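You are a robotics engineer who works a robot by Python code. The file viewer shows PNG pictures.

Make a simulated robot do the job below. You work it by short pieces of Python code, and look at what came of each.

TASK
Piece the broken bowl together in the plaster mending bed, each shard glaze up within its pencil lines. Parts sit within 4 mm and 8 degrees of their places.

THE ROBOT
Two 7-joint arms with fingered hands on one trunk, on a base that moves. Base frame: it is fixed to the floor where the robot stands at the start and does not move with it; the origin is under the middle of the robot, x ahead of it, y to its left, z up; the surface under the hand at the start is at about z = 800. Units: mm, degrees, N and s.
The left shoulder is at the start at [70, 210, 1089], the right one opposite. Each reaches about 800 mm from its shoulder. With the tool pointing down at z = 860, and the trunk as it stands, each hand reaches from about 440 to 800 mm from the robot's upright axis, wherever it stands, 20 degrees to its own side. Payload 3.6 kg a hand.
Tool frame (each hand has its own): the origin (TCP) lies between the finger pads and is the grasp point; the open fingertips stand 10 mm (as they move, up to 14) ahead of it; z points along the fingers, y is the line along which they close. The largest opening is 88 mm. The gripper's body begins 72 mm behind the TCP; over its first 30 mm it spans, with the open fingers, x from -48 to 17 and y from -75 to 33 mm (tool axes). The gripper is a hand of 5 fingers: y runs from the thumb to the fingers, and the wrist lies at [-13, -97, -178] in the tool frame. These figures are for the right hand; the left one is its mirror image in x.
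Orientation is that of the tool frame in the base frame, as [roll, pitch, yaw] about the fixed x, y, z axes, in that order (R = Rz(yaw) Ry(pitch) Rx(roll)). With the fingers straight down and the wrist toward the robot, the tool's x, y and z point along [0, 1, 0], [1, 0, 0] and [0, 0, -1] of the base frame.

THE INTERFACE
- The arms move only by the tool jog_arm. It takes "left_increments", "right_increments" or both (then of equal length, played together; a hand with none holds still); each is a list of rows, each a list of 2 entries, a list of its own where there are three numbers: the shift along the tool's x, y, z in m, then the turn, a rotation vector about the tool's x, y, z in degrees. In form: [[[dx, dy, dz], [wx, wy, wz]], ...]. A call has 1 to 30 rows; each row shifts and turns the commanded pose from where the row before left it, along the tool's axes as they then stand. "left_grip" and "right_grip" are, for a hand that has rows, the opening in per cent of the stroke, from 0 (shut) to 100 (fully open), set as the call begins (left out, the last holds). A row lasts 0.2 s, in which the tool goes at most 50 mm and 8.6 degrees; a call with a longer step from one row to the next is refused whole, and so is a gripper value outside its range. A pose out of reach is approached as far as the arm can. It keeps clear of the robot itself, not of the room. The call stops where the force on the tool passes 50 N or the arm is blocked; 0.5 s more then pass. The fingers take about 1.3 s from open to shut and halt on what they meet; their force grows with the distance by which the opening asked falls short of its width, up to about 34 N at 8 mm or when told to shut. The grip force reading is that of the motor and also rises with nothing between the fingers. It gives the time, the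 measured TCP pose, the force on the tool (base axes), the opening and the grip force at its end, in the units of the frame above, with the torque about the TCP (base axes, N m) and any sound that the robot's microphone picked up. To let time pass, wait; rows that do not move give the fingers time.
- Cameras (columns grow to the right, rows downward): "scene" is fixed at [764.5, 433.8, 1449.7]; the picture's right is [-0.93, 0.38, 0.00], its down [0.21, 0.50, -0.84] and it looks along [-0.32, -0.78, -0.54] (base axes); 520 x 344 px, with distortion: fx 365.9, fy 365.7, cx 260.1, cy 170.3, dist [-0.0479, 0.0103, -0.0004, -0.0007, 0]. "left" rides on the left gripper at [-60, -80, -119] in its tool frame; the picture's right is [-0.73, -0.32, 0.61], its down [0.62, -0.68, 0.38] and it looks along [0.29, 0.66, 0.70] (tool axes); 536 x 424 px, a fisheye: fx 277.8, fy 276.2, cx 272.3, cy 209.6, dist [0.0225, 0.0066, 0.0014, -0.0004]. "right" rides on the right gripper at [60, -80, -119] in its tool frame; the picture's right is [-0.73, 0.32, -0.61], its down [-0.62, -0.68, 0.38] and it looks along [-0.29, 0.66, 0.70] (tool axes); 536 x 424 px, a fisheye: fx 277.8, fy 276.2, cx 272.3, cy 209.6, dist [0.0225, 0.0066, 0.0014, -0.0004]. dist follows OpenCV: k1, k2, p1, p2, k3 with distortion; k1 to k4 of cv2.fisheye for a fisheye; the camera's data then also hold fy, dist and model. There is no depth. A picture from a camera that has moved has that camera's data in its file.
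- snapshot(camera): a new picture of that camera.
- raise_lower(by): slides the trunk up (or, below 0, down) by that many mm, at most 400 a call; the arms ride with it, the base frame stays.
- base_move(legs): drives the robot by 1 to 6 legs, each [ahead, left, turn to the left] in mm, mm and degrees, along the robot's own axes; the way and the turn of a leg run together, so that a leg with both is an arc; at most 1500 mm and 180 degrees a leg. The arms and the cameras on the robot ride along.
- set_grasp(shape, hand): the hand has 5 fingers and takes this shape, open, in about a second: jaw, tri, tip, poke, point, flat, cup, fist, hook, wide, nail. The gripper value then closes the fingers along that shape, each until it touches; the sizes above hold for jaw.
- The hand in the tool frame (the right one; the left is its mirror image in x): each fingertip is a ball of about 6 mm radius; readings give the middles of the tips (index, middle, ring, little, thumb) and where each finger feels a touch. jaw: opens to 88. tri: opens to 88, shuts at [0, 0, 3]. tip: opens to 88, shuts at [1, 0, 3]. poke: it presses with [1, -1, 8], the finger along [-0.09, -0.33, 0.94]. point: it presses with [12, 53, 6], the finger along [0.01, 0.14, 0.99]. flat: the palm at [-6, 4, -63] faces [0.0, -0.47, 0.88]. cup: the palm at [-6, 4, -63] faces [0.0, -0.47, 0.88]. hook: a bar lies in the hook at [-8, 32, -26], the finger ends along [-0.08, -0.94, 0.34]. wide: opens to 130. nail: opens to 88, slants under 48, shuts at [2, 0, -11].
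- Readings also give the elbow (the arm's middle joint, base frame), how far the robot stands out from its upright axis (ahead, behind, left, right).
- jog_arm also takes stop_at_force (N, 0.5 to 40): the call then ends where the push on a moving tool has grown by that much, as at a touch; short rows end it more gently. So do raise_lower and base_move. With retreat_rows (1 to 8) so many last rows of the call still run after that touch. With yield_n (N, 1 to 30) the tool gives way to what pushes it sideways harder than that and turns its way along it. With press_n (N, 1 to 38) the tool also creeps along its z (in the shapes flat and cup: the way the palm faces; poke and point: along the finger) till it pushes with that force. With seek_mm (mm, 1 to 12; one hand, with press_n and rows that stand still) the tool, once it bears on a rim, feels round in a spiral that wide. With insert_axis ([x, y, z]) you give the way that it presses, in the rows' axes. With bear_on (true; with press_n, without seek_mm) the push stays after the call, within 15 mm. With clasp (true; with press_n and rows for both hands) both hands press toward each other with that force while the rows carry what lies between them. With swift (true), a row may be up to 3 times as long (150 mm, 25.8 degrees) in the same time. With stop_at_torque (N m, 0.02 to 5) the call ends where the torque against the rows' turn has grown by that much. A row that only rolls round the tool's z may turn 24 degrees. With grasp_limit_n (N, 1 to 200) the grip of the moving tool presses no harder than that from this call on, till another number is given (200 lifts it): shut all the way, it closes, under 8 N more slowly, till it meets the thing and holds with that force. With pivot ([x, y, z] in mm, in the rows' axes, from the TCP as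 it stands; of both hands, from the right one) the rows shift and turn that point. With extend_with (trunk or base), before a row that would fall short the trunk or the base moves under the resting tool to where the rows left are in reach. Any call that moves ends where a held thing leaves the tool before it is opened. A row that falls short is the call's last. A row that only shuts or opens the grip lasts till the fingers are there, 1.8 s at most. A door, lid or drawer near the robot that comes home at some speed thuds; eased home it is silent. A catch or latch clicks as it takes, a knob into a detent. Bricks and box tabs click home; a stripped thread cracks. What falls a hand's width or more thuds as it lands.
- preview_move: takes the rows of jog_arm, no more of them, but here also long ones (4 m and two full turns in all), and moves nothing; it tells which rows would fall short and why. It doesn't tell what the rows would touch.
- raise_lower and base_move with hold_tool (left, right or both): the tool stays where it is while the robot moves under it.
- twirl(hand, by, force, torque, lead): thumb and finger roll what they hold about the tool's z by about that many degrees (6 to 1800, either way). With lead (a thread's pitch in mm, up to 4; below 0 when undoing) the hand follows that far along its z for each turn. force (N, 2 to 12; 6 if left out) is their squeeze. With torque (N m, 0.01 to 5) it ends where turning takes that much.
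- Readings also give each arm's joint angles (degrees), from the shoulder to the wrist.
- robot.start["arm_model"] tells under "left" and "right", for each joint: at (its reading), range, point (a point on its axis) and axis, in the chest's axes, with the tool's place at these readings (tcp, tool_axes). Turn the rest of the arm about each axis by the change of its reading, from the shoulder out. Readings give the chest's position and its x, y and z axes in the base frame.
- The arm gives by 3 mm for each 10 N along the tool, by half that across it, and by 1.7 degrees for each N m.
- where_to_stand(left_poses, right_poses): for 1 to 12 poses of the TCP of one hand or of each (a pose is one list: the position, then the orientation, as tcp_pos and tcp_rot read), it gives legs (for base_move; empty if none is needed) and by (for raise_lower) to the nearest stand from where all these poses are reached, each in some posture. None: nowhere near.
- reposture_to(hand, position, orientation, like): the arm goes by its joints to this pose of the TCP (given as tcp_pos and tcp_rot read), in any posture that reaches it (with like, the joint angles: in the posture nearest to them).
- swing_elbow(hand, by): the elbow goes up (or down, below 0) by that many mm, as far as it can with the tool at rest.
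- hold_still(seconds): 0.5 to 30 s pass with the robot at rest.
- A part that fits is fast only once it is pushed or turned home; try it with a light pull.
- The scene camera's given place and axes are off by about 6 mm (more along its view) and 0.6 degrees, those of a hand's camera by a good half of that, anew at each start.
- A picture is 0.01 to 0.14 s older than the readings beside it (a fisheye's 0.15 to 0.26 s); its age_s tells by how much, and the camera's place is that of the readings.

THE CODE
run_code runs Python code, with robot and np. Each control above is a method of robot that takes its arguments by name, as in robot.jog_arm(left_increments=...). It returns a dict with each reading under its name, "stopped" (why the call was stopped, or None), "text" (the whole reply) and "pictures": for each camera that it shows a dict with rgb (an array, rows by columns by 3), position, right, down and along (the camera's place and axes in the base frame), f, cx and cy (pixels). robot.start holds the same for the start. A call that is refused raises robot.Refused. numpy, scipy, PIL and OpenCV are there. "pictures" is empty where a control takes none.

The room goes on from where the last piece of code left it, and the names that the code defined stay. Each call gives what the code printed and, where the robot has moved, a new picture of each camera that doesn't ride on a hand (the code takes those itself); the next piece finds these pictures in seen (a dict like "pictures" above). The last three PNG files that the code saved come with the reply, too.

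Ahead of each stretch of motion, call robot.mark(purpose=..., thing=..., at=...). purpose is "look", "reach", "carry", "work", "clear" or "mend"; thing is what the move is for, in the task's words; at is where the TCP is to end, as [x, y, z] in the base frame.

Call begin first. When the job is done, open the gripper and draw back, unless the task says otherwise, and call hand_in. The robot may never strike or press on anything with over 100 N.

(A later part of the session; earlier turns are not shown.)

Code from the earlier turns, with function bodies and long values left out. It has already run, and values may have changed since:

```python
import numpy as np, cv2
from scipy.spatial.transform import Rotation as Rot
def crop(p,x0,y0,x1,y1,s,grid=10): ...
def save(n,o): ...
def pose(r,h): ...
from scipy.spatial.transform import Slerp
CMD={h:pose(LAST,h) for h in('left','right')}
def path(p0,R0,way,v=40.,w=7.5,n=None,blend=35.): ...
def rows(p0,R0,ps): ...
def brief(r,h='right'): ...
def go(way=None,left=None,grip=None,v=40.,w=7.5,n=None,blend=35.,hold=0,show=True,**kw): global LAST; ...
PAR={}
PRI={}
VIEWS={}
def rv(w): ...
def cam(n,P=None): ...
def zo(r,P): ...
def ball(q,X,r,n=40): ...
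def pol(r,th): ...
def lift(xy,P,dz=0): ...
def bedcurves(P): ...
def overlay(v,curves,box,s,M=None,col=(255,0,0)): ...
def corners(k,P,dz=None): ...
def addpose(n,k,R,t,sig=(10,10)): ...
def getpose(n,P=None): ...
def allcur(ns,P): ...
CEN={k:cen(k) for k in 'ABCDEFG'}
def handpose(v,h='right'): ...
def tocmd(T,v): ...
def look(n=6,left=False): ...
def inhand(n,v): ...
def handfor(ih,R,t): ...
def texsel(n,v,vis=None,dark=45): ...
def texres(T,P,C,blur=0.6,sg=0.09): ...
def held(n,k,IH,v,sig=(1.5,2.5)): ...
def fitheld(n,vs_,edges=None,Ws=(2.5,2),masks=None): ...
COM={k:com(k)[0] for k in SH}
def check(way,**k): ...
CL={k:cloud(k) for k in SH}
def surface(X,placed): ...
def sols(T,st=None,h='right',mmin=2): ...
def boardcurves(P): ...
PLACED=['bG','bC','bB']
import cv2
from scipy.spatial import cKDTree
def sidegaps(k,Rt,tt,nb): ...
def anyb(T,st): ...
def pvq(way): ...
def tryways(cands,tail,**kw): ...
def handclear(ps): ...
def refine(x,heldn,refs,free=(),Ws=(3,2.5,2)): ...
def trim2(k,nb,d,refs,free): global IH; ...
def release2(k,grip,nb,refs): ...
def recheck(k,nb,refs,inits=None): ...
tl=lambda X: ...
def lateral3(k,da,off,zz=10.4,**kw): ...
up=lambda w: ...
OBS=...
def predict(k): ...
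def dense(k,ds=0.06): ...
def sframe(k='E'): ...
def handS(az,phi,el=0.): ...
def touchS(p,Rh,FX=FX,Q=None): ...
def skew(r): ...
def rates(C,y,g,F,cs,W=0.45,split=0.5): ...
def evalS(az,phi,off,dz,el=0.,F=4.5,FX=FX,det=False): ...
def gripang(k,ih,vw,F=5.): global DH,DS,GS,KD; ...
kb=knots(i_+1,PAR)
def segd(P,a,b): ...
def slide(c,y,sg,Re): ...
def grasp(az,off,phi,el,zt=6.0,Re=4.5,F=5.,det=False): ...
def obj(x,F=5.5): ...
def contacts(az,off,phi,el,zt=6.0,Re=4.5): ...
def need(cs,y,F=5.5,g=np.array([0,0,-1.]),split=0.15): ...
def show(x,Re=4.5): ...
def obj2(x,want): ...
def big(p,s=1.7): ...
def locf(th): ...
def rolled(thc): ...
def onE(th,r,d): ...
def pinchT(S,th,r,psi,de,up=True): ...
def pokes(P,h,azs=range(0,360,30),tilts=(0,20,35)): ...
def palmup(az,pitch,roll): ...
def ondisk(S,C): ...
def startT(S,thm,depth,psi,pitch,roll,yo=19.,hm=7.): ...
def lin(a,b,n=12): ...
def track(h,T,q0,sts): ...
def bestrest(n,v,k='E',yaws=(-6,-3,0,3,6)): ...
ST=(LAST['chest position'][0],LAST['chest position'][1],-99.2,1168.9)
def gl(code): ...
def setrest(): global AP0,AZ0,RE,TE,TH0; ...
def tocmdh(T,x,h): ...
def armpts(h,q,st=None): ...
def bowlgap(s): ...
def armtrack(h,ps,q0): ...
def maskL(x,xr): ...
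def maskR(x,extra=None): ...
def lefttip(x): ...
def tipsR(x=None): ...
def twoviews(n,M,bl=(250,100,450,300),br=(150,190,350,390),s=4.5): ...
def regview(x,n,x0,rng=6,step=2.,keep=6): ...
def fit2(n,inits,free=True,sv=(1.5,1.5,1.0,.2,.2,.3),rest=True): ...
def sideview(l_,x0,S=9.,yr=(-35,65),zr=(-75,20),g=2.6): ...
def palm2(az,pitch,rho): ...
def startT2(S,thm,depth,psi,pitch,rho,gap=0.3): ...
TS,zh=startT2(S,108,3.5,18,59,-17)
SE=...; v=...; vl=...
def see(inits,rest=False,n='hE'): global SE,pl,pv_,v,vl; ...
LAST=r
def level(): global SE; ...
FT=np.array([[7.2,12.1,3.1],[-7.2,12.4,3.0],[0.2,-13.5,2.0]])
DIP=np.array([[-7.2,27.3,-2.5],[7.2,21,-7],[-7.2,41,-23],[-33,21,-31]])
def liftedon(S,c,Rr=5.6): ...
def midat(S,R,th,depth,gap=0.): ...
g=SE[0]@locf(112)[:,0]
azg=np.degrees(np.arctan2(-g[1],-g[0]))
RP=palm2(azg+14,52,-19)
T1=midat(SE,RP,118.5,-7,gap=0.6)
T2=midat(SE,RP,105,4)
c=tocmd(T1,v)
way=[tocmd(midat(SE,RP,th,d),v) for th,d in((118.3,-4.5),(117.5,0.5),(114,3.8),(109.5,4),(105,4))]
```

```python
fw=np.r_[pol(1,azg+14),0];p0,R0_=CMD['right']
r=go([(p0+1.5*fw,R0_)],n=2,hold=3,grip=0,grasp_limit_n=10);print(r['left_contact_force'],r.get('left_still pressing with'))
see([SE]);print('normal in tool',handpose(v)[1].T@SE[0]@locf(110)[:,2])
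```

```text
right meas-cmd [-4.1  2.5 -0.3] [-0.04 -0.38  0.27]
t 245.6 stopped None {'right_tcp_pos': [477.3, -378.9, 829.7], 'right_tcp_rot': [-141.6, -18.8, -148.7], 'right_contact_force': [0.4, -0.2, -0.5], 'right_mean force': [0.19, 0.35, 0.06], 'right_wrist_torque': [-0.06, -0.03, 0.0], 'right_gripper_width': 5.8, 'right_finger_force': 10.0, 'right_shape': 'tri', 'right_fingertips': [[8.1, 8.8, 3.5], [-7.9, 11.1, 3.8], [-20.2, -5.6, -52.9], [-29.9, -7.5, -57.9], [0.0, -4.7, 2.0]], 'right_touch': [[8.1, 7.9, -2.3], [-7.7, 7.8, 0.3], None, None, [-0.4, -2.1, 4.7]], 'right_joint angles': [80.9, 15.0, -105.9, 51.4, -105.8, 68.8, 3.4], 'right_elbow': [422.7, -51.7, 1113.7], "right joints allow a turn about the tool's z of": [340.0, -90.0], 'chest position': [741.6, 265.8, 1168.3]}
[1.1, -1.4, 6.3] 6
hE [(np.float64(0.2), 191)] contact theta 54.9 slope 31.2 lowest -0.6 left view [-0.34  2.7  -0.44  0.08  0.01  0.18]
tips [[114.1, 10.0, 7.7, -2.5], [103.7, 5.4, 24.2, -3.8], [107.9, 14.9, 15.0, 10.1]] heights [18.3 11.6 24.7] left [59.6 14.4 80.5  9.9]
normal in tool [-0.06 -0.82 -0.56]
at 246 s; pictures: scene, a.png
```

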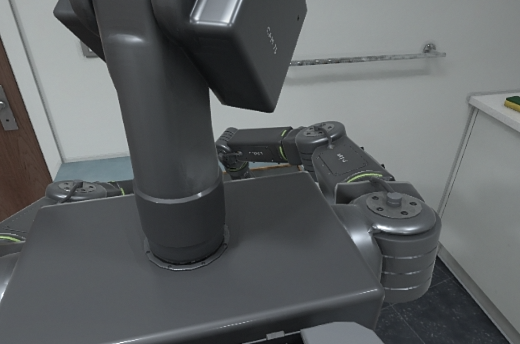

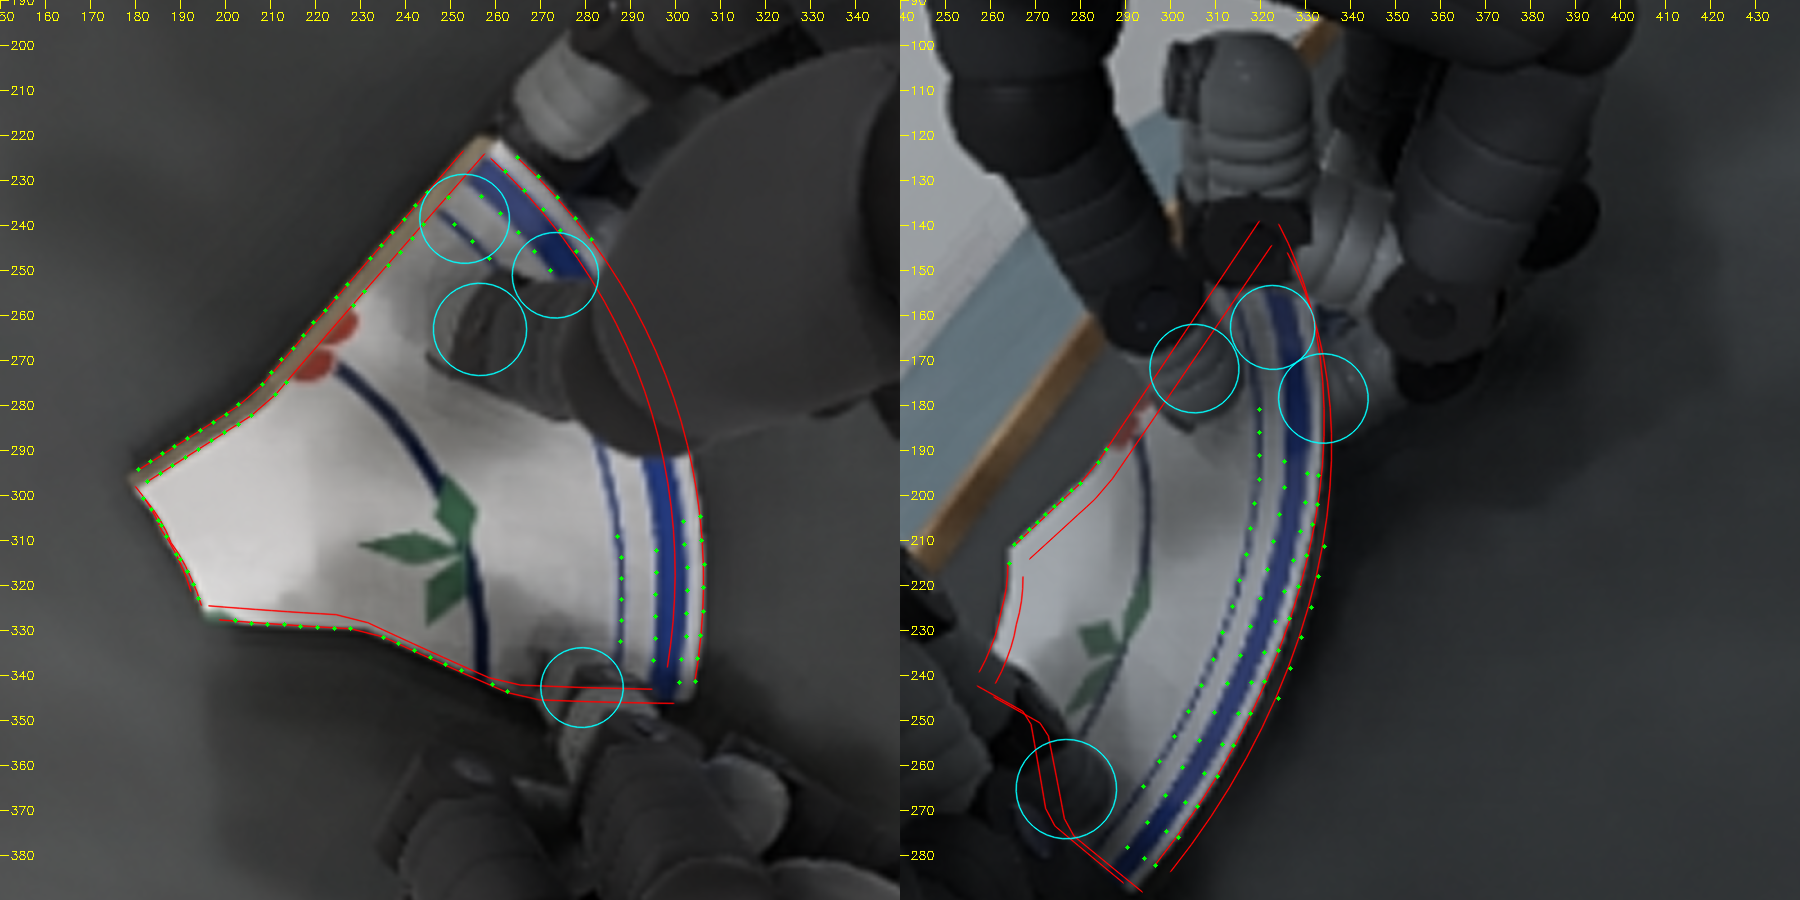

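```python
CMD['left']=pose(LAST,'left');p0,R0_=CMD['right'];IH0=inhand('hE',v);ax=np.r_[-fw[1],fw[0],0]
Rn=rv(ax*-15)@R0_;print('pitch',np.degrees(np.arcsin(-R0_[2,2])),np.degrees(np.arcsin(-Rn[2,2])))
robot.mark(purpose='carry',thing='last wall shard, with leaves',at=[829.,-180.,880.])
l0,Rl=CMD['left'];wl=[(l0+[3,1,22],Rl),(l0+[30,12,55],Rl)];wr=[(p0+[0,0,8],rv(ax*-3)@R0_),(p0+[0,0,32],Rn)]
r=go(wr,left=wl,n=9,v=8,blend=8,hold=2)
if not r['stopped']:
    pv_,pl=v,vl;v=look(8,left=True);vl='L'+v[1:];PAR['v_'+v]=PAR['v_'+pv_].copy();PAR['v_'+vl]=PAR['v_'+pl].copy();maskL(vl,v);maskR(v)
    a=handpose(v);g_=np.array([0,2,3.]);inits=[]
    for w_ in(0,-8,-15,-22,-29,-36):
        Q=rv(np.array([w_,0,0.]));inits.append((a[1]@Q@IH0[0],a[0]+a[1]@(g_+Q@(IH0[1]-g_))))
    M=fit2('hE',inits,rest=False);twoviews('hE',M,bl=(240,110,440,310));SE=getpose('hE');IH=inhand('hE',v)
    print('tips',[ondisk(SE,c_).tolist() for c_ in tipsR()],'normal in tool',a[1].T@SE[0]@locf(110)[:,2],'turn in hand',np.degrees(Rot.from_matrix(IH[0]@IH0[0].T).as_rotvec()))
```

```text
pitch 47.98523292338218 33.9915292493196
right meas-cmd [-2.5  0.9  0.2] [ 0.2  -0.06  0.12]
left meas-cmd [ 0.2  1.3 -1.7] [ 0.13 -0.15 -0.2 ]
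t 248.0 stopped None {'right_tcp_pos': [478.9, -380.5, 862.2], 'right_tcp_rot': [-126.2, -18.0, -153.8], 'right_contact_force': [0.7, 0.2, -1.0], 'right_mean force': [0.31, 0.41, -0.38], 'right_wrist_torque': [-0.01, -0.02, 0.02], 'right_gripper_width': 5.1, 'right_finger_force': 10.1, 'right_shape': 'tri', 'right_fingertips': [[7.5, 7.8, 3.3], [-7.7, 10.5, 1.8], [-21.0, -5.0, -53.7], [-30.9, -6.2, -58.4], [0.4, -3.9, 2.2]], 'right_touch': [[7.3, 4.7, 1.8], [-7.7, 5.6, 2.7], None, None, [-0.5, 0.2, 2.4]], 'right_joint angles': [83.1, 26.4, -104.5, 70.0, -113.4, 58.9, 16.3], 'right_elbow': [366.7, -28.8, 1128.3], "right joints allow a turn about the tool's z of": [250.0, -80.0], 'chest position': [740.3, 266.3, 1168.3]}
hE [(np.float64(0.24), 166), (np.float64(0.51), 103), (np.float64(0.56), 113), (np.float64(0.74), 48), (np.float64(0.8), 55), (np.float64(0.82), 52)] contact theta 32.9 slope 32.8 lowest 20.3 left view [-0.2   2.29 -0.19 -0.33  0.16  0.22]
tips [[113.2, 12.8, 8.4, -3.3], [103.3, 6.9, 24.2, -3.8], [109.4, 12.0, 13.8, 9.5]] normal in tool [-0.14 -0.98 -0.13] turn in hand [-26.75   3.96  -3.88]
at 248 s; pictures: scene, a.png
```

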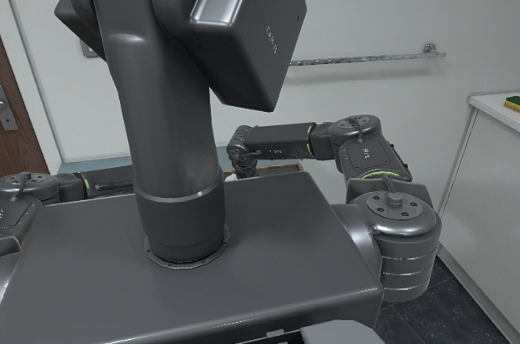

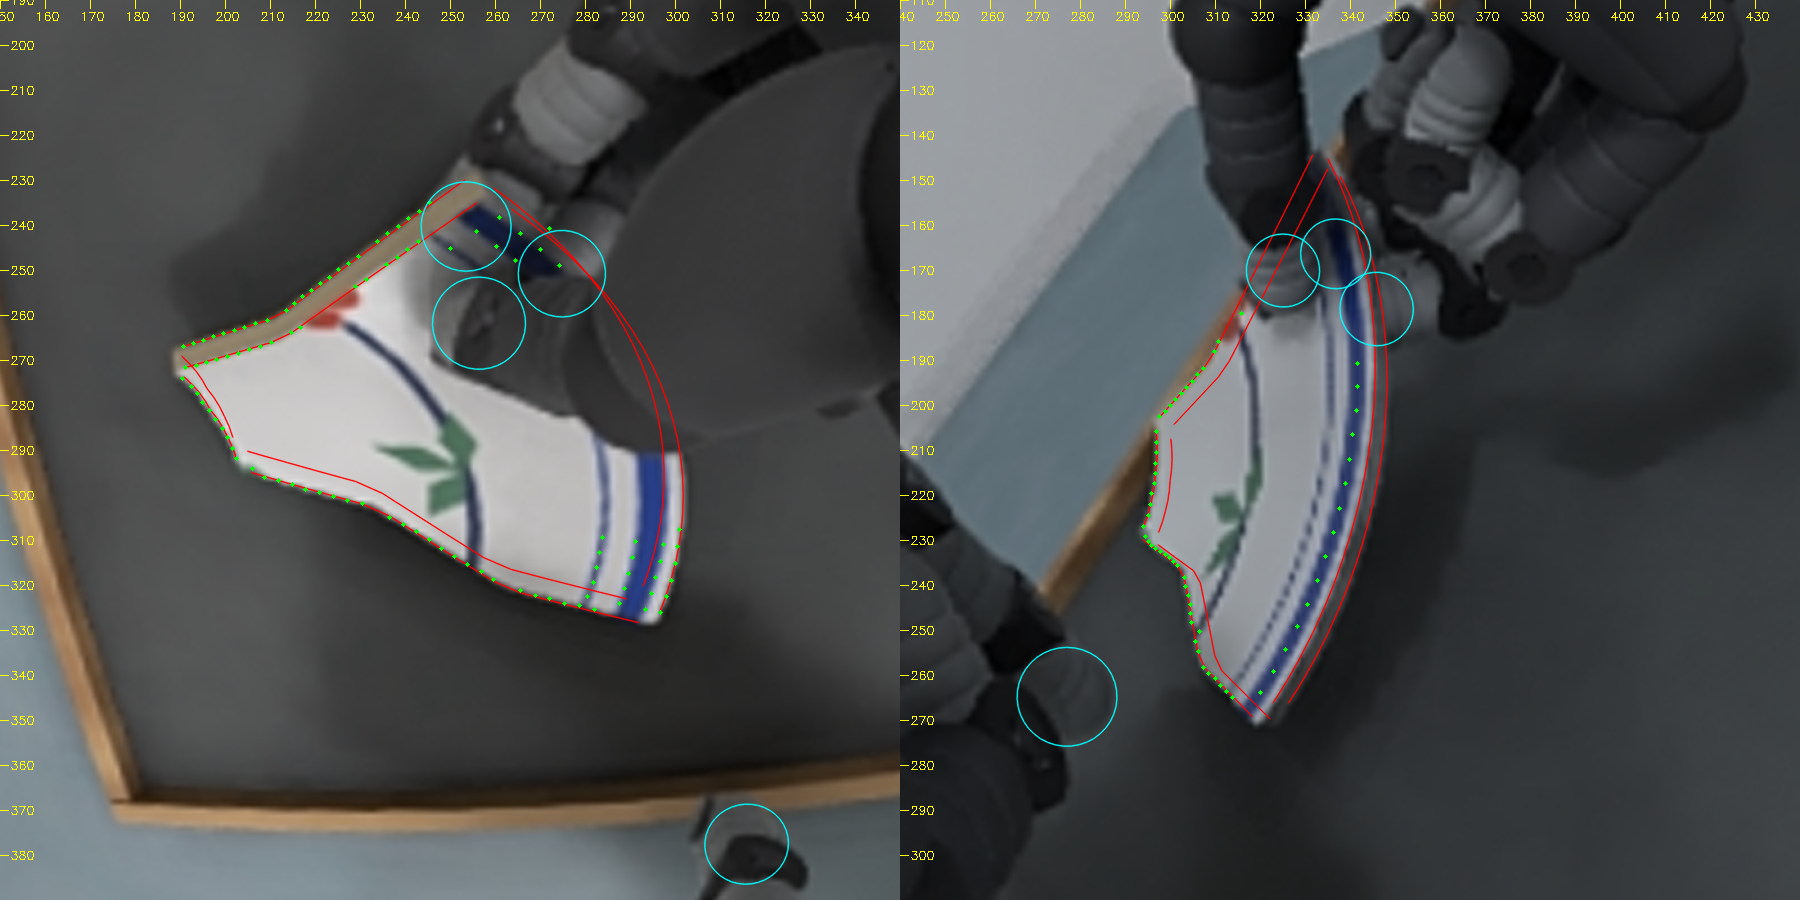

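```python
THM=88.;GM=locf(THM)
def slideS(s,h=0.,lat=0.,pitch=0.):
    "shard s mm up the slope from home, h over it; pitch raises the rim about the inner end"
    Q=rv(-GM[:,1]*pitch);a=onE(THM,27,0);return Q,PAR['bed']+a-Q@a+s*GM[:,0]+lat*GM[:,1]+[0,0,h]
def lowerpts(ft,op=0.):
    ft=np.array(ft);o=[]
    for i,sl_,dip in((0,45,[0,10,-9.5]),(1,72,[0,15,-4])):
        f=ft[i]+[0,op,0];a=np.array([0,-np.sin(np.radians(sl_-op)),np.cos(np.radians(sl_-op))]);d=np.array([0,a[2],-a[1]])
        o+=[np.r_[f,6],np.r_[f+6.5*a+3*d+[3.5,0,0],0.5],np.r_[f+6.5*a+3*d-[3.5,0,0],0.5],np.r_[f+dip,7]]
    return np.array(o)
def beddist(X):
    r_=np.hypot(*(X[:,:2]-PAR['bed'][:2]).T);prof_=np.vstack([np.c_[np.linspace(40,75.5,72),PAR['bed'][2]+zo(np.linspace(40,75.5,72),PAR)],np.c_[np.linspace(75.5,79.8,10),np.full(10,868.9)],np.c_[np.full(60,79.8),np.linspace(868.9,820,60)]])
    d=cKDTree(prof_).query(np.c_[r_,X[:,2]])[0];ins=(r_<79.8)&(X[:,2]<np.minimum(868.9,PAR['bed'][2]+zo(r_,PAR)));return np.where(ins,-d,d)
NB={'e_ccw':'bA','e_cw':'bB'};KA=cKDTree(np.vstack([CL[n[1]][0][::3]@getpose(n)[0].T+getpose(n)[1] for n in('bA','bB')]))
for s in(4,6,8,10,12,14,30):
    Sx=slideS(s,0.5);T=handfor(IH,*Sx);o=[]
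    for op in(0,6):
        L=lowerpts(LAST['right_fingertips'],op);X=L[:,:3]@T[1].T+T[0];o+=[(beddist(X)-L[:,3]).round(1).tolist(),round((KA.query(X)[0]-L[:,3]).min(),1)]
    print(s,T[0].round(),'ik',round(anyb(T,ST)),o,sidegaps('E',*Sx,NB),'com r',round(np.hypot(*(Sx[0]@COM['E']+Sx[1]-PAR['bed'])[:2]),1))
print(T[1].round(2))
```

```text
4 [ 834. -183.  881.] ik 25 [[-1.7, -1.6, 0.1, 10.5, 4.4, 4.5, 6.9, 15.0], np.float64(2.9), [1.7, 0.5, 1.3, 14.3, 7.3, 5.0, 7.0, 19.0], np.float64(6.6)] {'bA': (np.float64(0.13), np.float64(0.38)), 'bB': (np.float64(0.6), np.float64(0.88))} com r 65.0
6 [ 834. -181.  882.] ik 25 [[0.1, -0.7, 1.2, 12.0, 6.3, 6.1, 8.6, 16.7], np.float64(3.9), [3.2, 2.0, 2.9, 15.9, 8.9, 6.6, 8.8, 20.6], np.float64(7.4)] {'bA': (np.float64(0.74), np.float64(1.47)), 'bB': (np.float64(1.27), np.float64(1.48))} com r 66.7
8 [ 834. -179.  883.] ik 25 [[2.0, 0.5, 2.3, 13.7, 8.3, 7.9, 10.5, 18.3], np.float64(5.0), [4.8, 3.6, 4.5, 17.4, 10.7, 8.4, 10.7, 22.3], np.float64(8.3)] {'bA': (np.float64(1.38), np.float64(2.55)), 'bB': (np.float64(1.95), np.float64(2.1))} com r 68.4
10 [ 834. -178.  884.] ik 25 [[3.9, 2.0, 3.9, 15.4, 10.3, 9.7, 12.3, 20.0], np.float64(6.0), [6.4, 5.1, 6.1, 19.0, 12.5, 10.2, 12.6, 23.9], np.float64(9.2)] {'bA': (np.float64(2.03), np.float64(3.64)), 'bB': (np.float64(2.61), np.float64(3.23))} com r 70.1
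12 [ 834. -176.  885.] ik 25 [[5.8, 3.8, 5.7, 17.1, 12.2, 11.6, 14.2, 21.6], np.float64(7.1), [8.0, 6.7, 7.7, 20.6, 14.3, 12.1, 14.6, 25.6], np.float64(10.1)] {'bA': (np.float64(2.64), np.float64(4.73)), 'bB': (np.float64(3.21), np.float64(4.21))} com r 71.8
14 [ 834. -174.  886.] ik 25 [[7.7, 5.6, 7.6, 18.8, 14.2, 13.5, 16.1, 23.3], np.float64(8.2), [9.8, 8.2, 9.3, 22.2, 16.2, 14.0, 16.5, 27.2], np.float64(11.0)] {'bA': (np.float64(3.28), np.float64(5.81)), 'bB': (np.float64(3.82), np.float64(5.36))} com r 73.5
30 [ 834. -161.  894.] ik 25 [[22.9, 20.8, 22.9, 33.4, 29.9, 29.0, 31.8, 37.5], np.float64(18.5), [24.4, 22.2, 24.1, 35.9, 31.4, 29.5, 32.3, 40.7], np.float64(21.4)] {'bA': (np.float64(9.0), np.float64(14.43)), 'bB': (np.float64(9.55), np.float64(14.51))} com r 87.1
[[-0.86 -0.12  0.5 ]
 [-0.45  0.65 -0.61]
 [-0.25 -0.75 -0.61]]
at 248 s; pictures: none, as the robot has not moved
```

```python
TA=handfor(IH,*slideS(22,9));ca=tocmd(TA,v);p0,R0_=CMD['right'];sl=Slerp([0,1],Rot.from_matrix([R0_,ca[1]]))
wr=[(p0+[12,10,28],sl(0.05).as_matrix()),(np.array([690,-235,935.]),sl(0.6).as_matrix()),(ca[0]+[-30,8,38],sl(0.95).as_matrix()),(ca[0]+[0,2,20],ca[1]),ca]
OB2=(np.array([1012,-200,948.]),OBS[1]);l0,Rl=CMD['left'];sl2=Slerp([0,1],Rot.from_matrix([Rl,OB2[1]]))
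wl=[(np.array([680,-345,945.]),sl2(0.25).as_matrix()),(np.array([900,-255,970.]),sl2(0.72).as_matrix()),OB2]
pl_=path(*CMD['left'],wl,v=36,blend=40);pr_=path(*CMD['right'],wr,v=24,blend=22);print(len(pl_),len(pr_))
n=len(pr_)+2;PLs=pl_+[pl_[-1]]*(n-len(pl_));PRs=[CMD['right']]*2+pr_
HSr=np.array([[0,0,0,14],[-7,25,-5,16],[-15,25,-40,30],[0,-25,-35,18],[-12,-10,-75,38],[-13,-45,-105,42],[-13,-70,-140,48],[-13,-97,-178,60],[60,-85,-125,28]])
def body(h,T,q):
    s=HSr.copy().astype(float)
    if h=='left':s[:,0]*=-1
    P=armpts(h,q);return np.vstack([np.c_[T[0]+s[:,:3]@T[1].T,s[:,3]],np.c_[np.linspace(P[3],P[5],8),np.full(8,60)]])
def qtrack(h,ps,q0):
    q=np.array(q0,float);o=[]
    for T in ps:
        Q,m,E=sols(T,ST,h,mmin=0);j=(np.abs(Q-q).max(1)-0.3*np.minimum(m,20)).argmin();q=Q[j];o.append((q,m[j]))
    return o
ql,qr=qtrack('left',PLs,LAST['left_joint angles']),qtrack('right',PRs,LAST['right_joint angles']);X=CL['E'][0][::40]@IH[0].T+IH[1];out=[]
for Tl,Tr,(a_,ma),(b_,mb) in zip(PLs,PRs,ql,qr):
    A_,B_=body('left',Tl,a_),body('right',Tr,b_);W=X@Tr[1].T+Tr[0];B2=np.vstack([B_,np.c_[W[::8],np.zeros(len(W[::8]))]]);D=np.linalg.norm(A_[:,None,:3]-B2[None,:,:3],axis=2)-A_[:,None,3]-B2[None,:,3]
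    out.append([D.min(),bowlgap(A_),bowlgap(B_[1:]),(W[:,2]-surface(W,PLACED)).min(),ma,mb])
print(np.array(out).round().T)
print(robot.preview_move(left_increments=rows(*CMD['left'],PLs),right_increments=rows(*CMD['right'],PRs))['text'].split('\n')[0])
```

```text
16 22
[[ 45.  70.  90. 104. 116. 128. 141. 155. 166. 177. 188. 198. 207. 216. 220. 209. 189. 169. 150. 133. 116. 102.  98. 101.]
 [ 73.  83.  92.  95.  88.  75.  60.  59.  63.  65.  65.  61.  55.  59.  74.  81.  81.  81.  81.  81.  81.  81.  81.  81.]
 [243. 243. 243. 239. 229. 214. 198. 182. 164. 146. 130. 116. 101.  86.  72.  60.  50.  43.  40.  39.  34.  22.  13.  12.]
 [ 19.  19.  27.  41.  50.  54.  57.  61.  65.  69.  73.  77.  81.  85.  87.  28.  14.  13.  21.  28.  29.  27.  15.   8.]
 [ 38.  44.  47.  43.  39.  35.  31.  27.  23.  23.  23.  23.  19.  23.  27.  27.  27.  27.  27.  27.  27.  27.  27.  27.]
 [ 22.  22.  22.  20.  20.  19.  18.  18.  17.  17.  17.  17.  18.  18.  19.  20.  22.  23.  25.  26.  28.  26.  24.  24.]]
every row is in reach
at 248 s; pictures: scene
```

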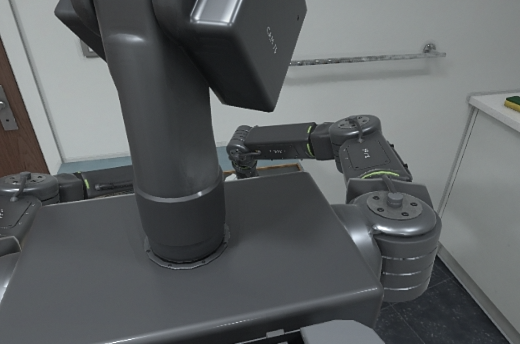

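```python
wr=[(p0+[12,10,28],sl(0.05).as_matrix()),(np.array([690,-230,940.]),sl(0.6).as_matrix()),(ca[0]+[-30,12,43],sl(0.95).as_matrix()),(ca[0]+[0,3,22],ca[1]),ca]
pr_=path(*CMD['right'],wr,v=24,blend=22);PRs=[CMD['right']]+pr_+[pr_[-1]];PLs=pl_+[pl_[-1]]*(len(PRs)-len(pl_))
print([round(((lambda W:(W[:,2]-surface(W,PLACED)).min())(X@T[1].T+T[0]))) for T in PRs])
def both(PLs,PRs,**kw):
    global LAST
    r=robot.jog_arm(left_increments=rows(*CMD['left'],PLs),right_increments=rows(*CMD['right'],PRs),**kw);LAST=r;brief(r)
    for h,P_ in(('left',PLs),('right',PRs)):
        m=pose(r,h);print(h,'meas-cmd',(m[0]-P_[-1][0]).round(1));CMD[h]=m if r['stopped'] or np.linalg.norm(m[0]-P_[-1][0])>9 else P_[-1]
    return r
r=both(PLs,PRs)
pv_,pl=v,vl;v=look(8,left=True);vl='L'+v[1:];PAR['v_'+v]=PAR['v_'+pv_].copy();PAR['v_'+vl]=PAR['v_L88'].copy();held('hE','E',IH,v)
cu={**bedcurves(PAR),**boardcurves(PAR),**{k_:X_ for k_,X_ in allcur(PLACED+['hE'],PAR).items() if k_[1] in('e_rim','e_cw','e_ccw','e_in')}}
save('a.png',np.hstack([overlay(v,cu,(20,100,340,420),2.8),overlay(vl,cu,(276,80,536,340),896/260)]))
```

```text
[19, 27, 41, 50, 55, 59, 63, 68, 72, 76, 81, 85, 90, 92, 34, 19, 19, 26, 32, 31, 28, 15, 8, 8]
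t 253.8 stopped None {'right_tcp_pos': [832.1, -167.3, 899.3], 'right_tcp_rot': [-129.1, 14.4, -153.1], 'right_contact_force': [0.5, 0.1, -1.4], 'right_wrist_torque': [0.02, 0.01, 0.0], 'right_gripper_width': 3.9, 'right_finger_force': 10.9, 'right_shape': 'tri', 'right_fingertips': [[7.5, 7.8, 3.3], [-7.7, 10.5, 1.8], [-20.8, -3.9, -54.9], [-30.7, -4.5, -58.4], [0.4, -3.9, 2.2]], 'right_touch': [[7.0, 3.5, 3.4], [-7.9, 6.2, 2.8], None, None, [-0.1, -0.2, 2.0]], 'right_joint angles': [83.8, 4.4, -98.7, 99.5, -103.3, 62.8, 63.5], 'right_elbow': [481.6, -65.1, 1128.5], "right joints allow a turn about the tool's z of": [160.0, -90.0], 'chest position': [744.0, 268.5, 1165.9]}
left meas-cmd [ 0.1 -1.6 -2.4]
right meas-cmd [-5.9 -0.1  1.4]
at 254 s; pictures: scene, a.png
```

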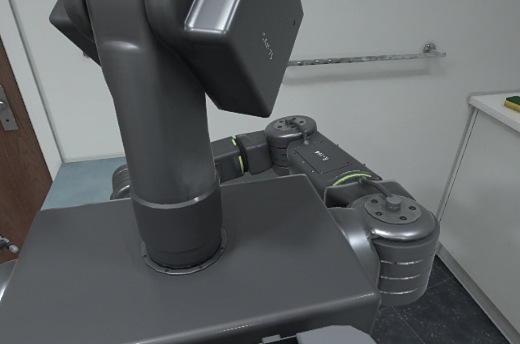

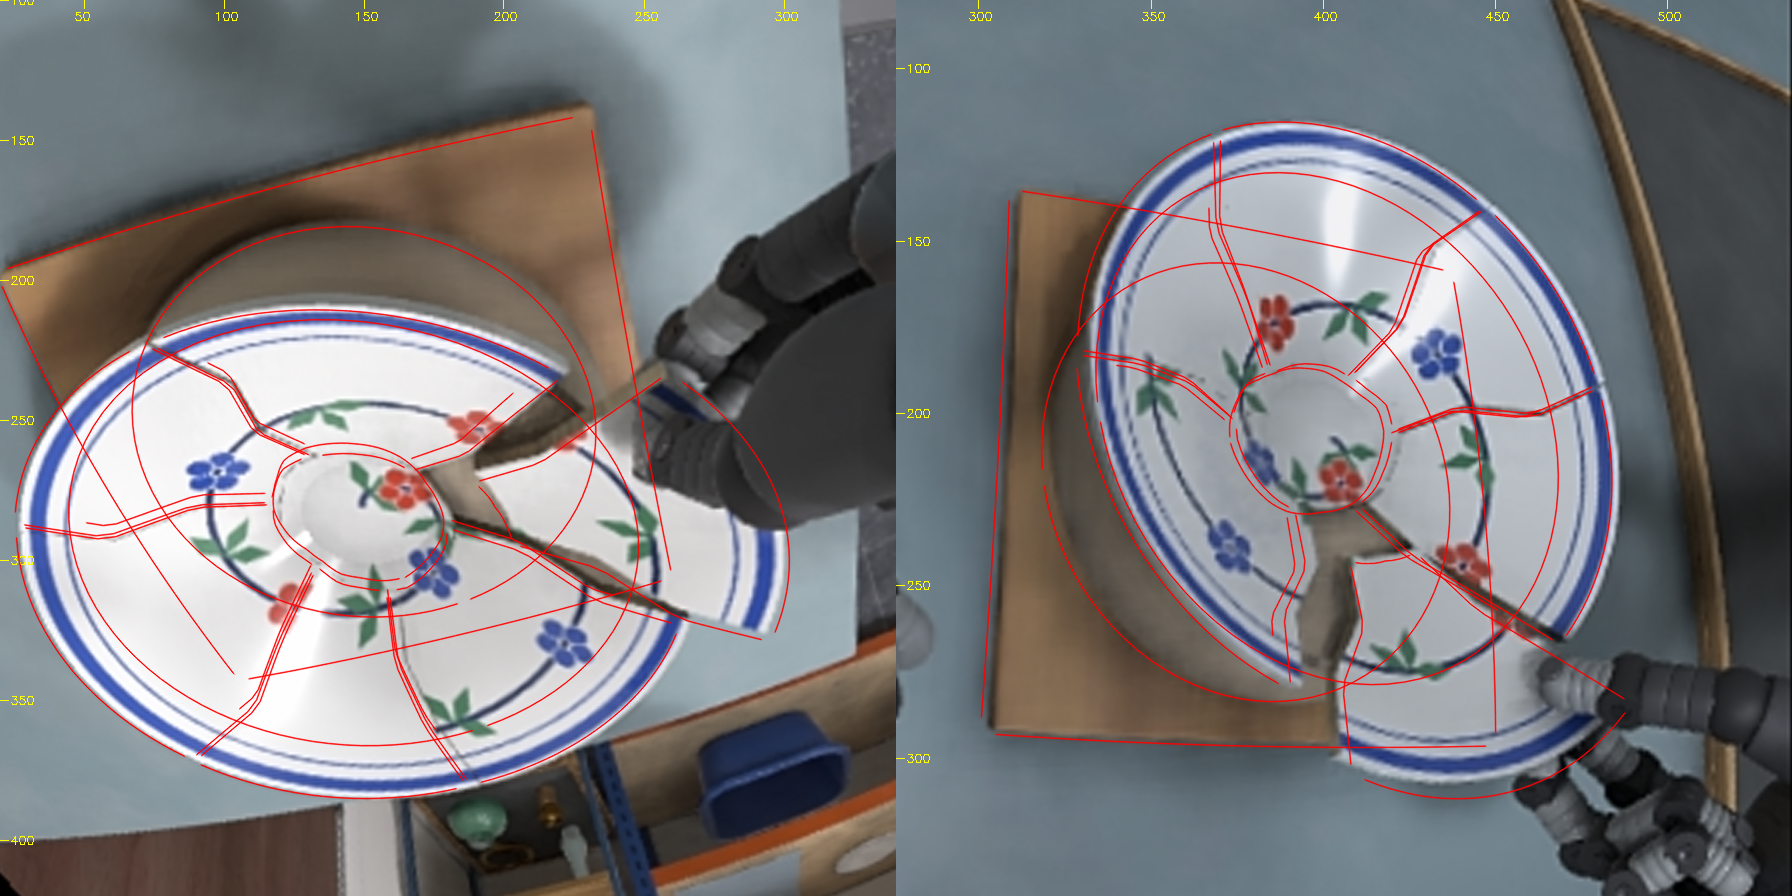

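```python
def maskL2(x,xr):
    m=np.zeros((424,536),np.uint8);cv2.fillPoly(m,[np.array([(0,200),(150,160),(200,152),(245,195),(290,245),(294,270),(280,292),(250,335),(225,345),(150,424),(0,424)])],1)
    q=cam(x);p,R=handpose(xr);ft=np.array(VIEWS[xr]['read']['right_fingertips']);f=ft[4]
    for (a,ra),(b,rb) in(((f,8),(f+[0,-8,-15],10)),((f+[0,-8,-15],10),(np.array([0,-28,-45]),14))):cv2.fillConvexPoly(m,cv2.convexHull(np.round(np.vstack([ball(q,p+R@a,ra),ball(q,p+R@b,rb)])).astype(np.int32)),1)
    VIEWS[x]['hm']=m>0
def texcoarse(x,ns,rng=5,step=1.25,mk=None):
    q=cam(x);d=PAR['bed']-q['position'];d/=np.linalg.norm(d);a=np.cross(d,q['down']);a/=np.linalg.norm(a);b=np.cross(d,a);x0=PAR['v_'+x].copy();T_=[texsel(n,x,mk) for n in ns];bs=(1e9,None)
    for i in np.arange(-rng,rng+.1,step):
        for j in np.arange(-rng,rng+.1,step):
            PAR['v_'+x]=x0+np.r_[i*a+j*b,0,0,0];e=np.mean(np.minimum(texres(T_,PAR,{x:cam(x)},blur=1.2)**2,16))
            if e<bs[0]:bs=(e,PAR['v_'+x].copy())
    PAR['v_'+x]=bs[1]
def bedsee(n='hE',first=False,inits=None,refs=None):
    global SE
    refs=refs or PLACED[1:];hd=n[0]=='h'
    for x in(v,vl):PRI['v_'+x]=(PAR['v_'+x].copy(),np.array([3,3,2,.4,.4,.6]) if first else np.array([2,2,2,.3,.3,.3]))
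    maskR(v)
    if hd:held(n,'E',IH,v)
    texcoarse(v,refs,rng=5 if first else 2.5);Mr=refine(v,n,refs,free=(('bA','e_cw'),('bB','e_ccw')) if first else(),Ws=(4,3,2.5,2))
    if hd:held(n,'E',IH,v)
    maskL2(vl,v);texcoarse(vl,refs,rng=5 if first else 2.5);Ml=refine(vl,n,refs,Ws=(4,3,2.5,2))
    if inits is None:
        a=handpose(v);g_=np.array([0,2,3.]);inits=[(a[1]@rv(np.array(w_,float))@IH[0],a[0]+a[1]@(g_+rv(np.array(w_,float))@(IH[1]-g_))) for w_ in((0,0,0),(3,0,0),(-3,0,0),(0,2,0),(0,-2,0))]
    M=fit2(n,inits,free=False,rest=False);SE=getpose(n);cu={k_:X_ for k_,X_ in allcur(PLACED+[n],PAR).items() if k_[1] in('e_rim','e_cw','e_ccw','e_in')}
    save('a.png',np.hstack([overlay(v,cu,(130,180,330,380),4.5,M+Mr),overlay(vl,cu,(330,150,530,350),4.5,M+Ml)]));where2(SE)
def where2(Sx):
    R,t=Sx;d=GM.T@(R@CEN['E']+t-PAR['bed']-CEN['E']);w=GM.T@np.degrees(Rot.from_matrix(R).as_rotvec());W=CL['E'][0][::7]@R.T+t;Cn=corners('E',PAR,0)
    print('up-slope,ccw,normal',d.round(2),'roll,pitch,spin',w.round(2),'side gaps',sidegaps('E',R,t,NB),'over bed',beddist(W).min().round(1),'corners',((Cn@R.T+t-PAR['bed']-Cn)@GM).round(1).tolist())
bedsee(first=True);ih=inhand('hE',v);print('slip',ih[0]@CEN['E']+ih[1]-IH[0]@CEN['E']-IH[1],np.degrees(Rot.from_matrix(ih[0]@IH[0].T).as_rotvec()),[ondisk(SE,c_).tolist() for c_ in tipsR()])
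```

```text
R98 refined rms 0.25 n 554 [-1.62 -3.98  0.56  0.17  0.15  0.86]
L98 refined rms 0.15 n 265 [ 2.85  0.73 -0.99 -0.1   0.14  0.05]
hE [(np.float64(0.32), 219), (np.float64(0.33), 216), (np.float64(0.36), 216), (np.float64(0.52), 171), (np.float64(0.72), 123)] contact theta -55.7 slope 2.6 lowest 45.4 left view [ 2.85  0.73 -0.99 -0.1   0.14  0.05]
up-slope,ccw,normal [24.16  2.29  4.09] roll,pitch,spin [ 1.65 -2.07 -0.26] side gaps {'bA': (np.float64(3.62), np.float64(8.06)), 'bB': (np.float64(8.44), np.float64(11.69))} over bed 2.4 corners [[24.2, 2.0, 6.2], [23.8, 2.1, 3.6], [24.3, 2.5, 2.8], [24.2, 2.5, 2.1]]
slip [0.53 2.41 2.3 ] [-2.38  0.19 -0.29] [[113.3, 11.0, 8.7, -1.9], [103.5, 5.2, 24.6, -2.4], [109.7, 9.7, 14.0, 10.8]]
at 254 s; pictures: a.png
```

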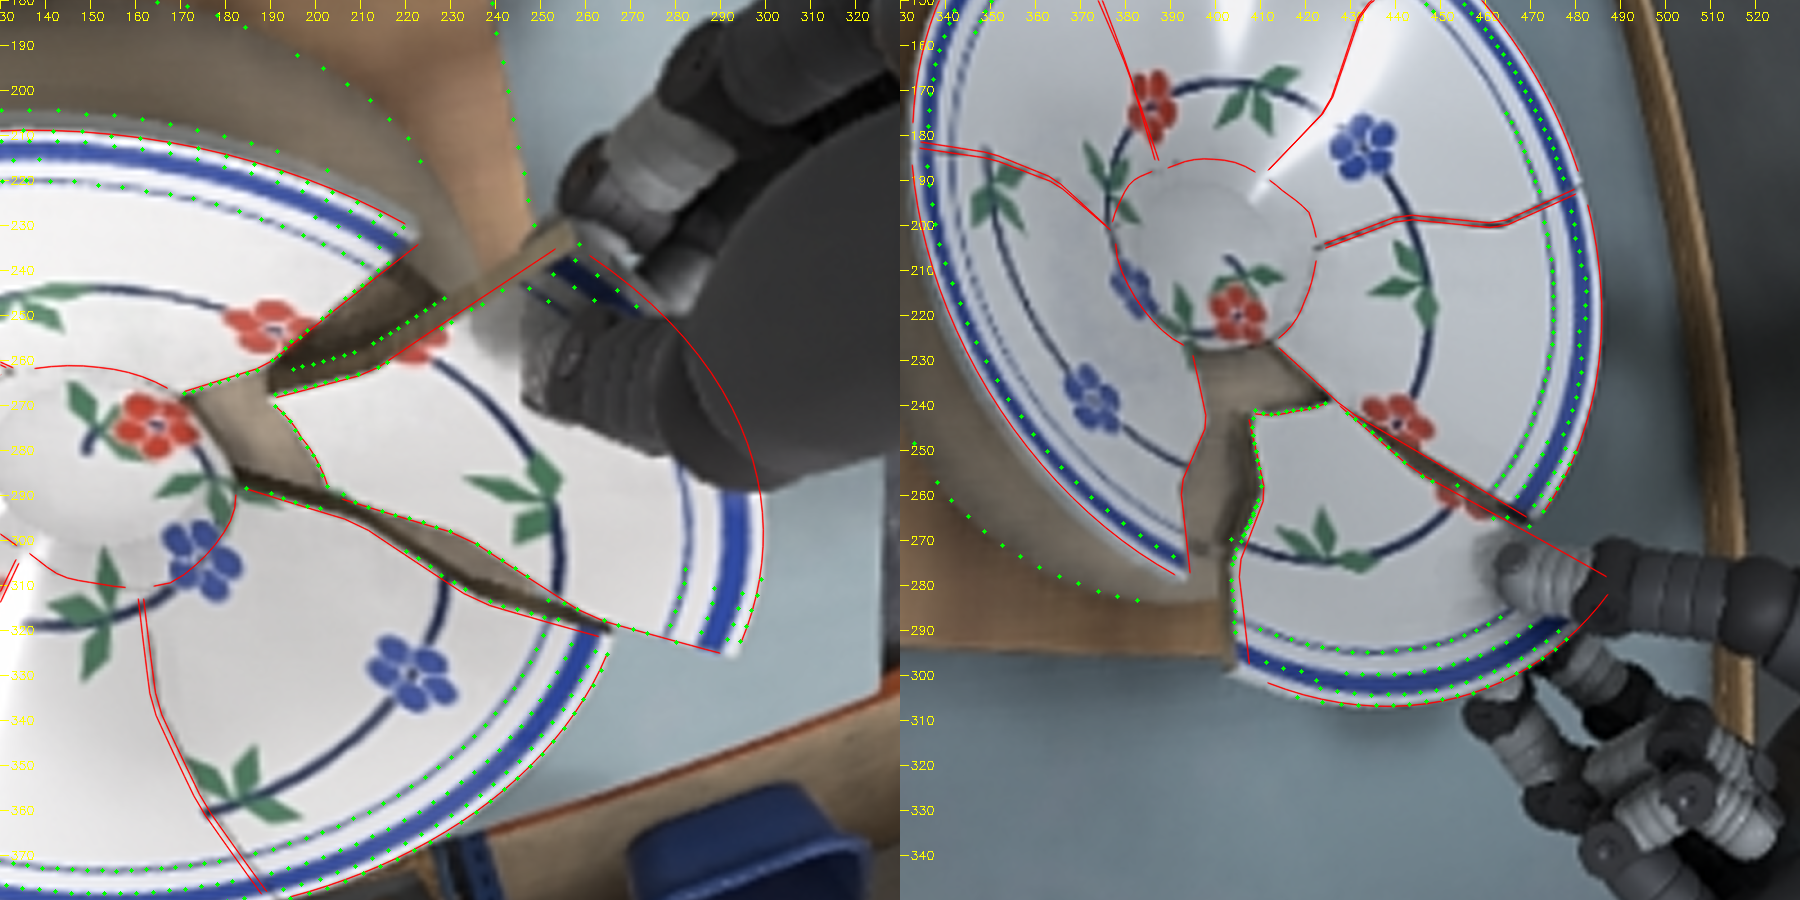

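```python
def newviews(n_=8):
    global v,vl,pv_,pl
    pv_,pl=v,vl;v=look(n_,left=True);vl='L'+v[1:];PAR['v_'+v]=PAR['v_'+pv_].copy();PAR['v_'+vl]=PAR['v_'+pl].copy()
newviews();PAR['v_'+v]=np.array([-0.5,-3,0.5,0,0,0.2])
bedsee(first=True);ih=inhand('hE',v);print('slip',ih[0]@CEN['E']+ih[1]-IH[0]@CEN['E']-IH[1],np.degrees(Rot.from_matrix(ih[0]@IH[0].T).as_rotvec()),[ondisk(SE,c_).tolist() for c_ in tipsR()])
keep=getpose('hE')
for x in(v,vl):
    addpose('hE','E',*keep,(5,6));M=fitheld('hE',[x],Ws=(3,2.5,2));where2(getpose('hE'))
addpose('hE','E',*keep,(3,4))
save('b.png',np.hstack([crop(VIEWS[v],160,210,310,340,6),crop(VIEWS[vl],370,200,520,330,6)]))
```

```text
R99 refined rms 0.2 n 535 [-0.66 -1.73 -0.56 -0.1   0.02  0.12]
L99 refined rms 0.15 n 264 [ 2.77  0.77 -0.86 -0.1   0.12  0.06]
hE [(np.float64(0.23), 214), (np.float64(0.25), 217), (np.float64(0.26), 215), (np.float64(0.48), 192), (np.float64(0.66), 155)] contact theta -43.3 slope 2.7 lowest 45.4 left view [ 2.77  0.77 -0.86 -0.1   0.12  0.06]
up-slope,ccw,normal [24.04  1.45  3.94] roll,pitch,spin [ 1.49 -1.76 -1.37] side gaps {'bA': (np.float64(3.68), np.float64(9.03)), 'bB': (np.float64(7.4), np.float64(10.97))} over bed 2.6 corners [[25.0, 0.8, 5.8], [22.8, 0.8, 3.4], [24.4, 2.6, 2.9], [23.8, 2.6, 2.2]]
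slip [0.66 2.08 1.71] [-2.56  0.8  -0.51] [[113.2, 11.8, 8.6, -2.5], [103.4, 5.8, 24.4, -2.9], [109.7, 10.4, 13.9, 10.3]]
hE rms 0.23 edges 96 texels [727] [-0.02  0.16  0.11 -0.14  0.17 -0.24] sd [0.04 0.02 0.03 0.03 0.07 0.06]
up-slope,ccw,normal [24.23  1.48  3.95] roll,pitch,spin [ 1.5  -1.62 -1.66] side gaps {'bA': (np.float64(3.51), np.float64(9.21)), 'bB': (np.float64(7.41), np.float64(11.08))} over bed 2.7 corners [[25.4, 0.7, 5.8], [22.8, 0.8, 3.3], [24.6, 2.8, 3.0], [23.9, 2.8, 2.4]]
hE rms 0.25 edges 120 texels [755] [-0.06 -0.08 -0.09  0.05  0.56 -0.18] sd [0.04 0.02 0.04 0.08 0.06 0.05]
up-slope,ccw,normal [23.92  1.51  3.9 ] roll,pitch,spin [ 1.87 -1.79 -1.83] side gaps {'bA': (np.float64(3.29), np.float64(9.02)), 'bB': (np.float64(7.31), np.float64(11.05))} over bed 2.5 corners [[25.2, 0.6, 6.1], [22.3, 0.7, 3.1], [24.4, 3.0, 2.9], [23.6, 3.0, 2.1]]
at 254 s; pictures: a.png, b.png
```

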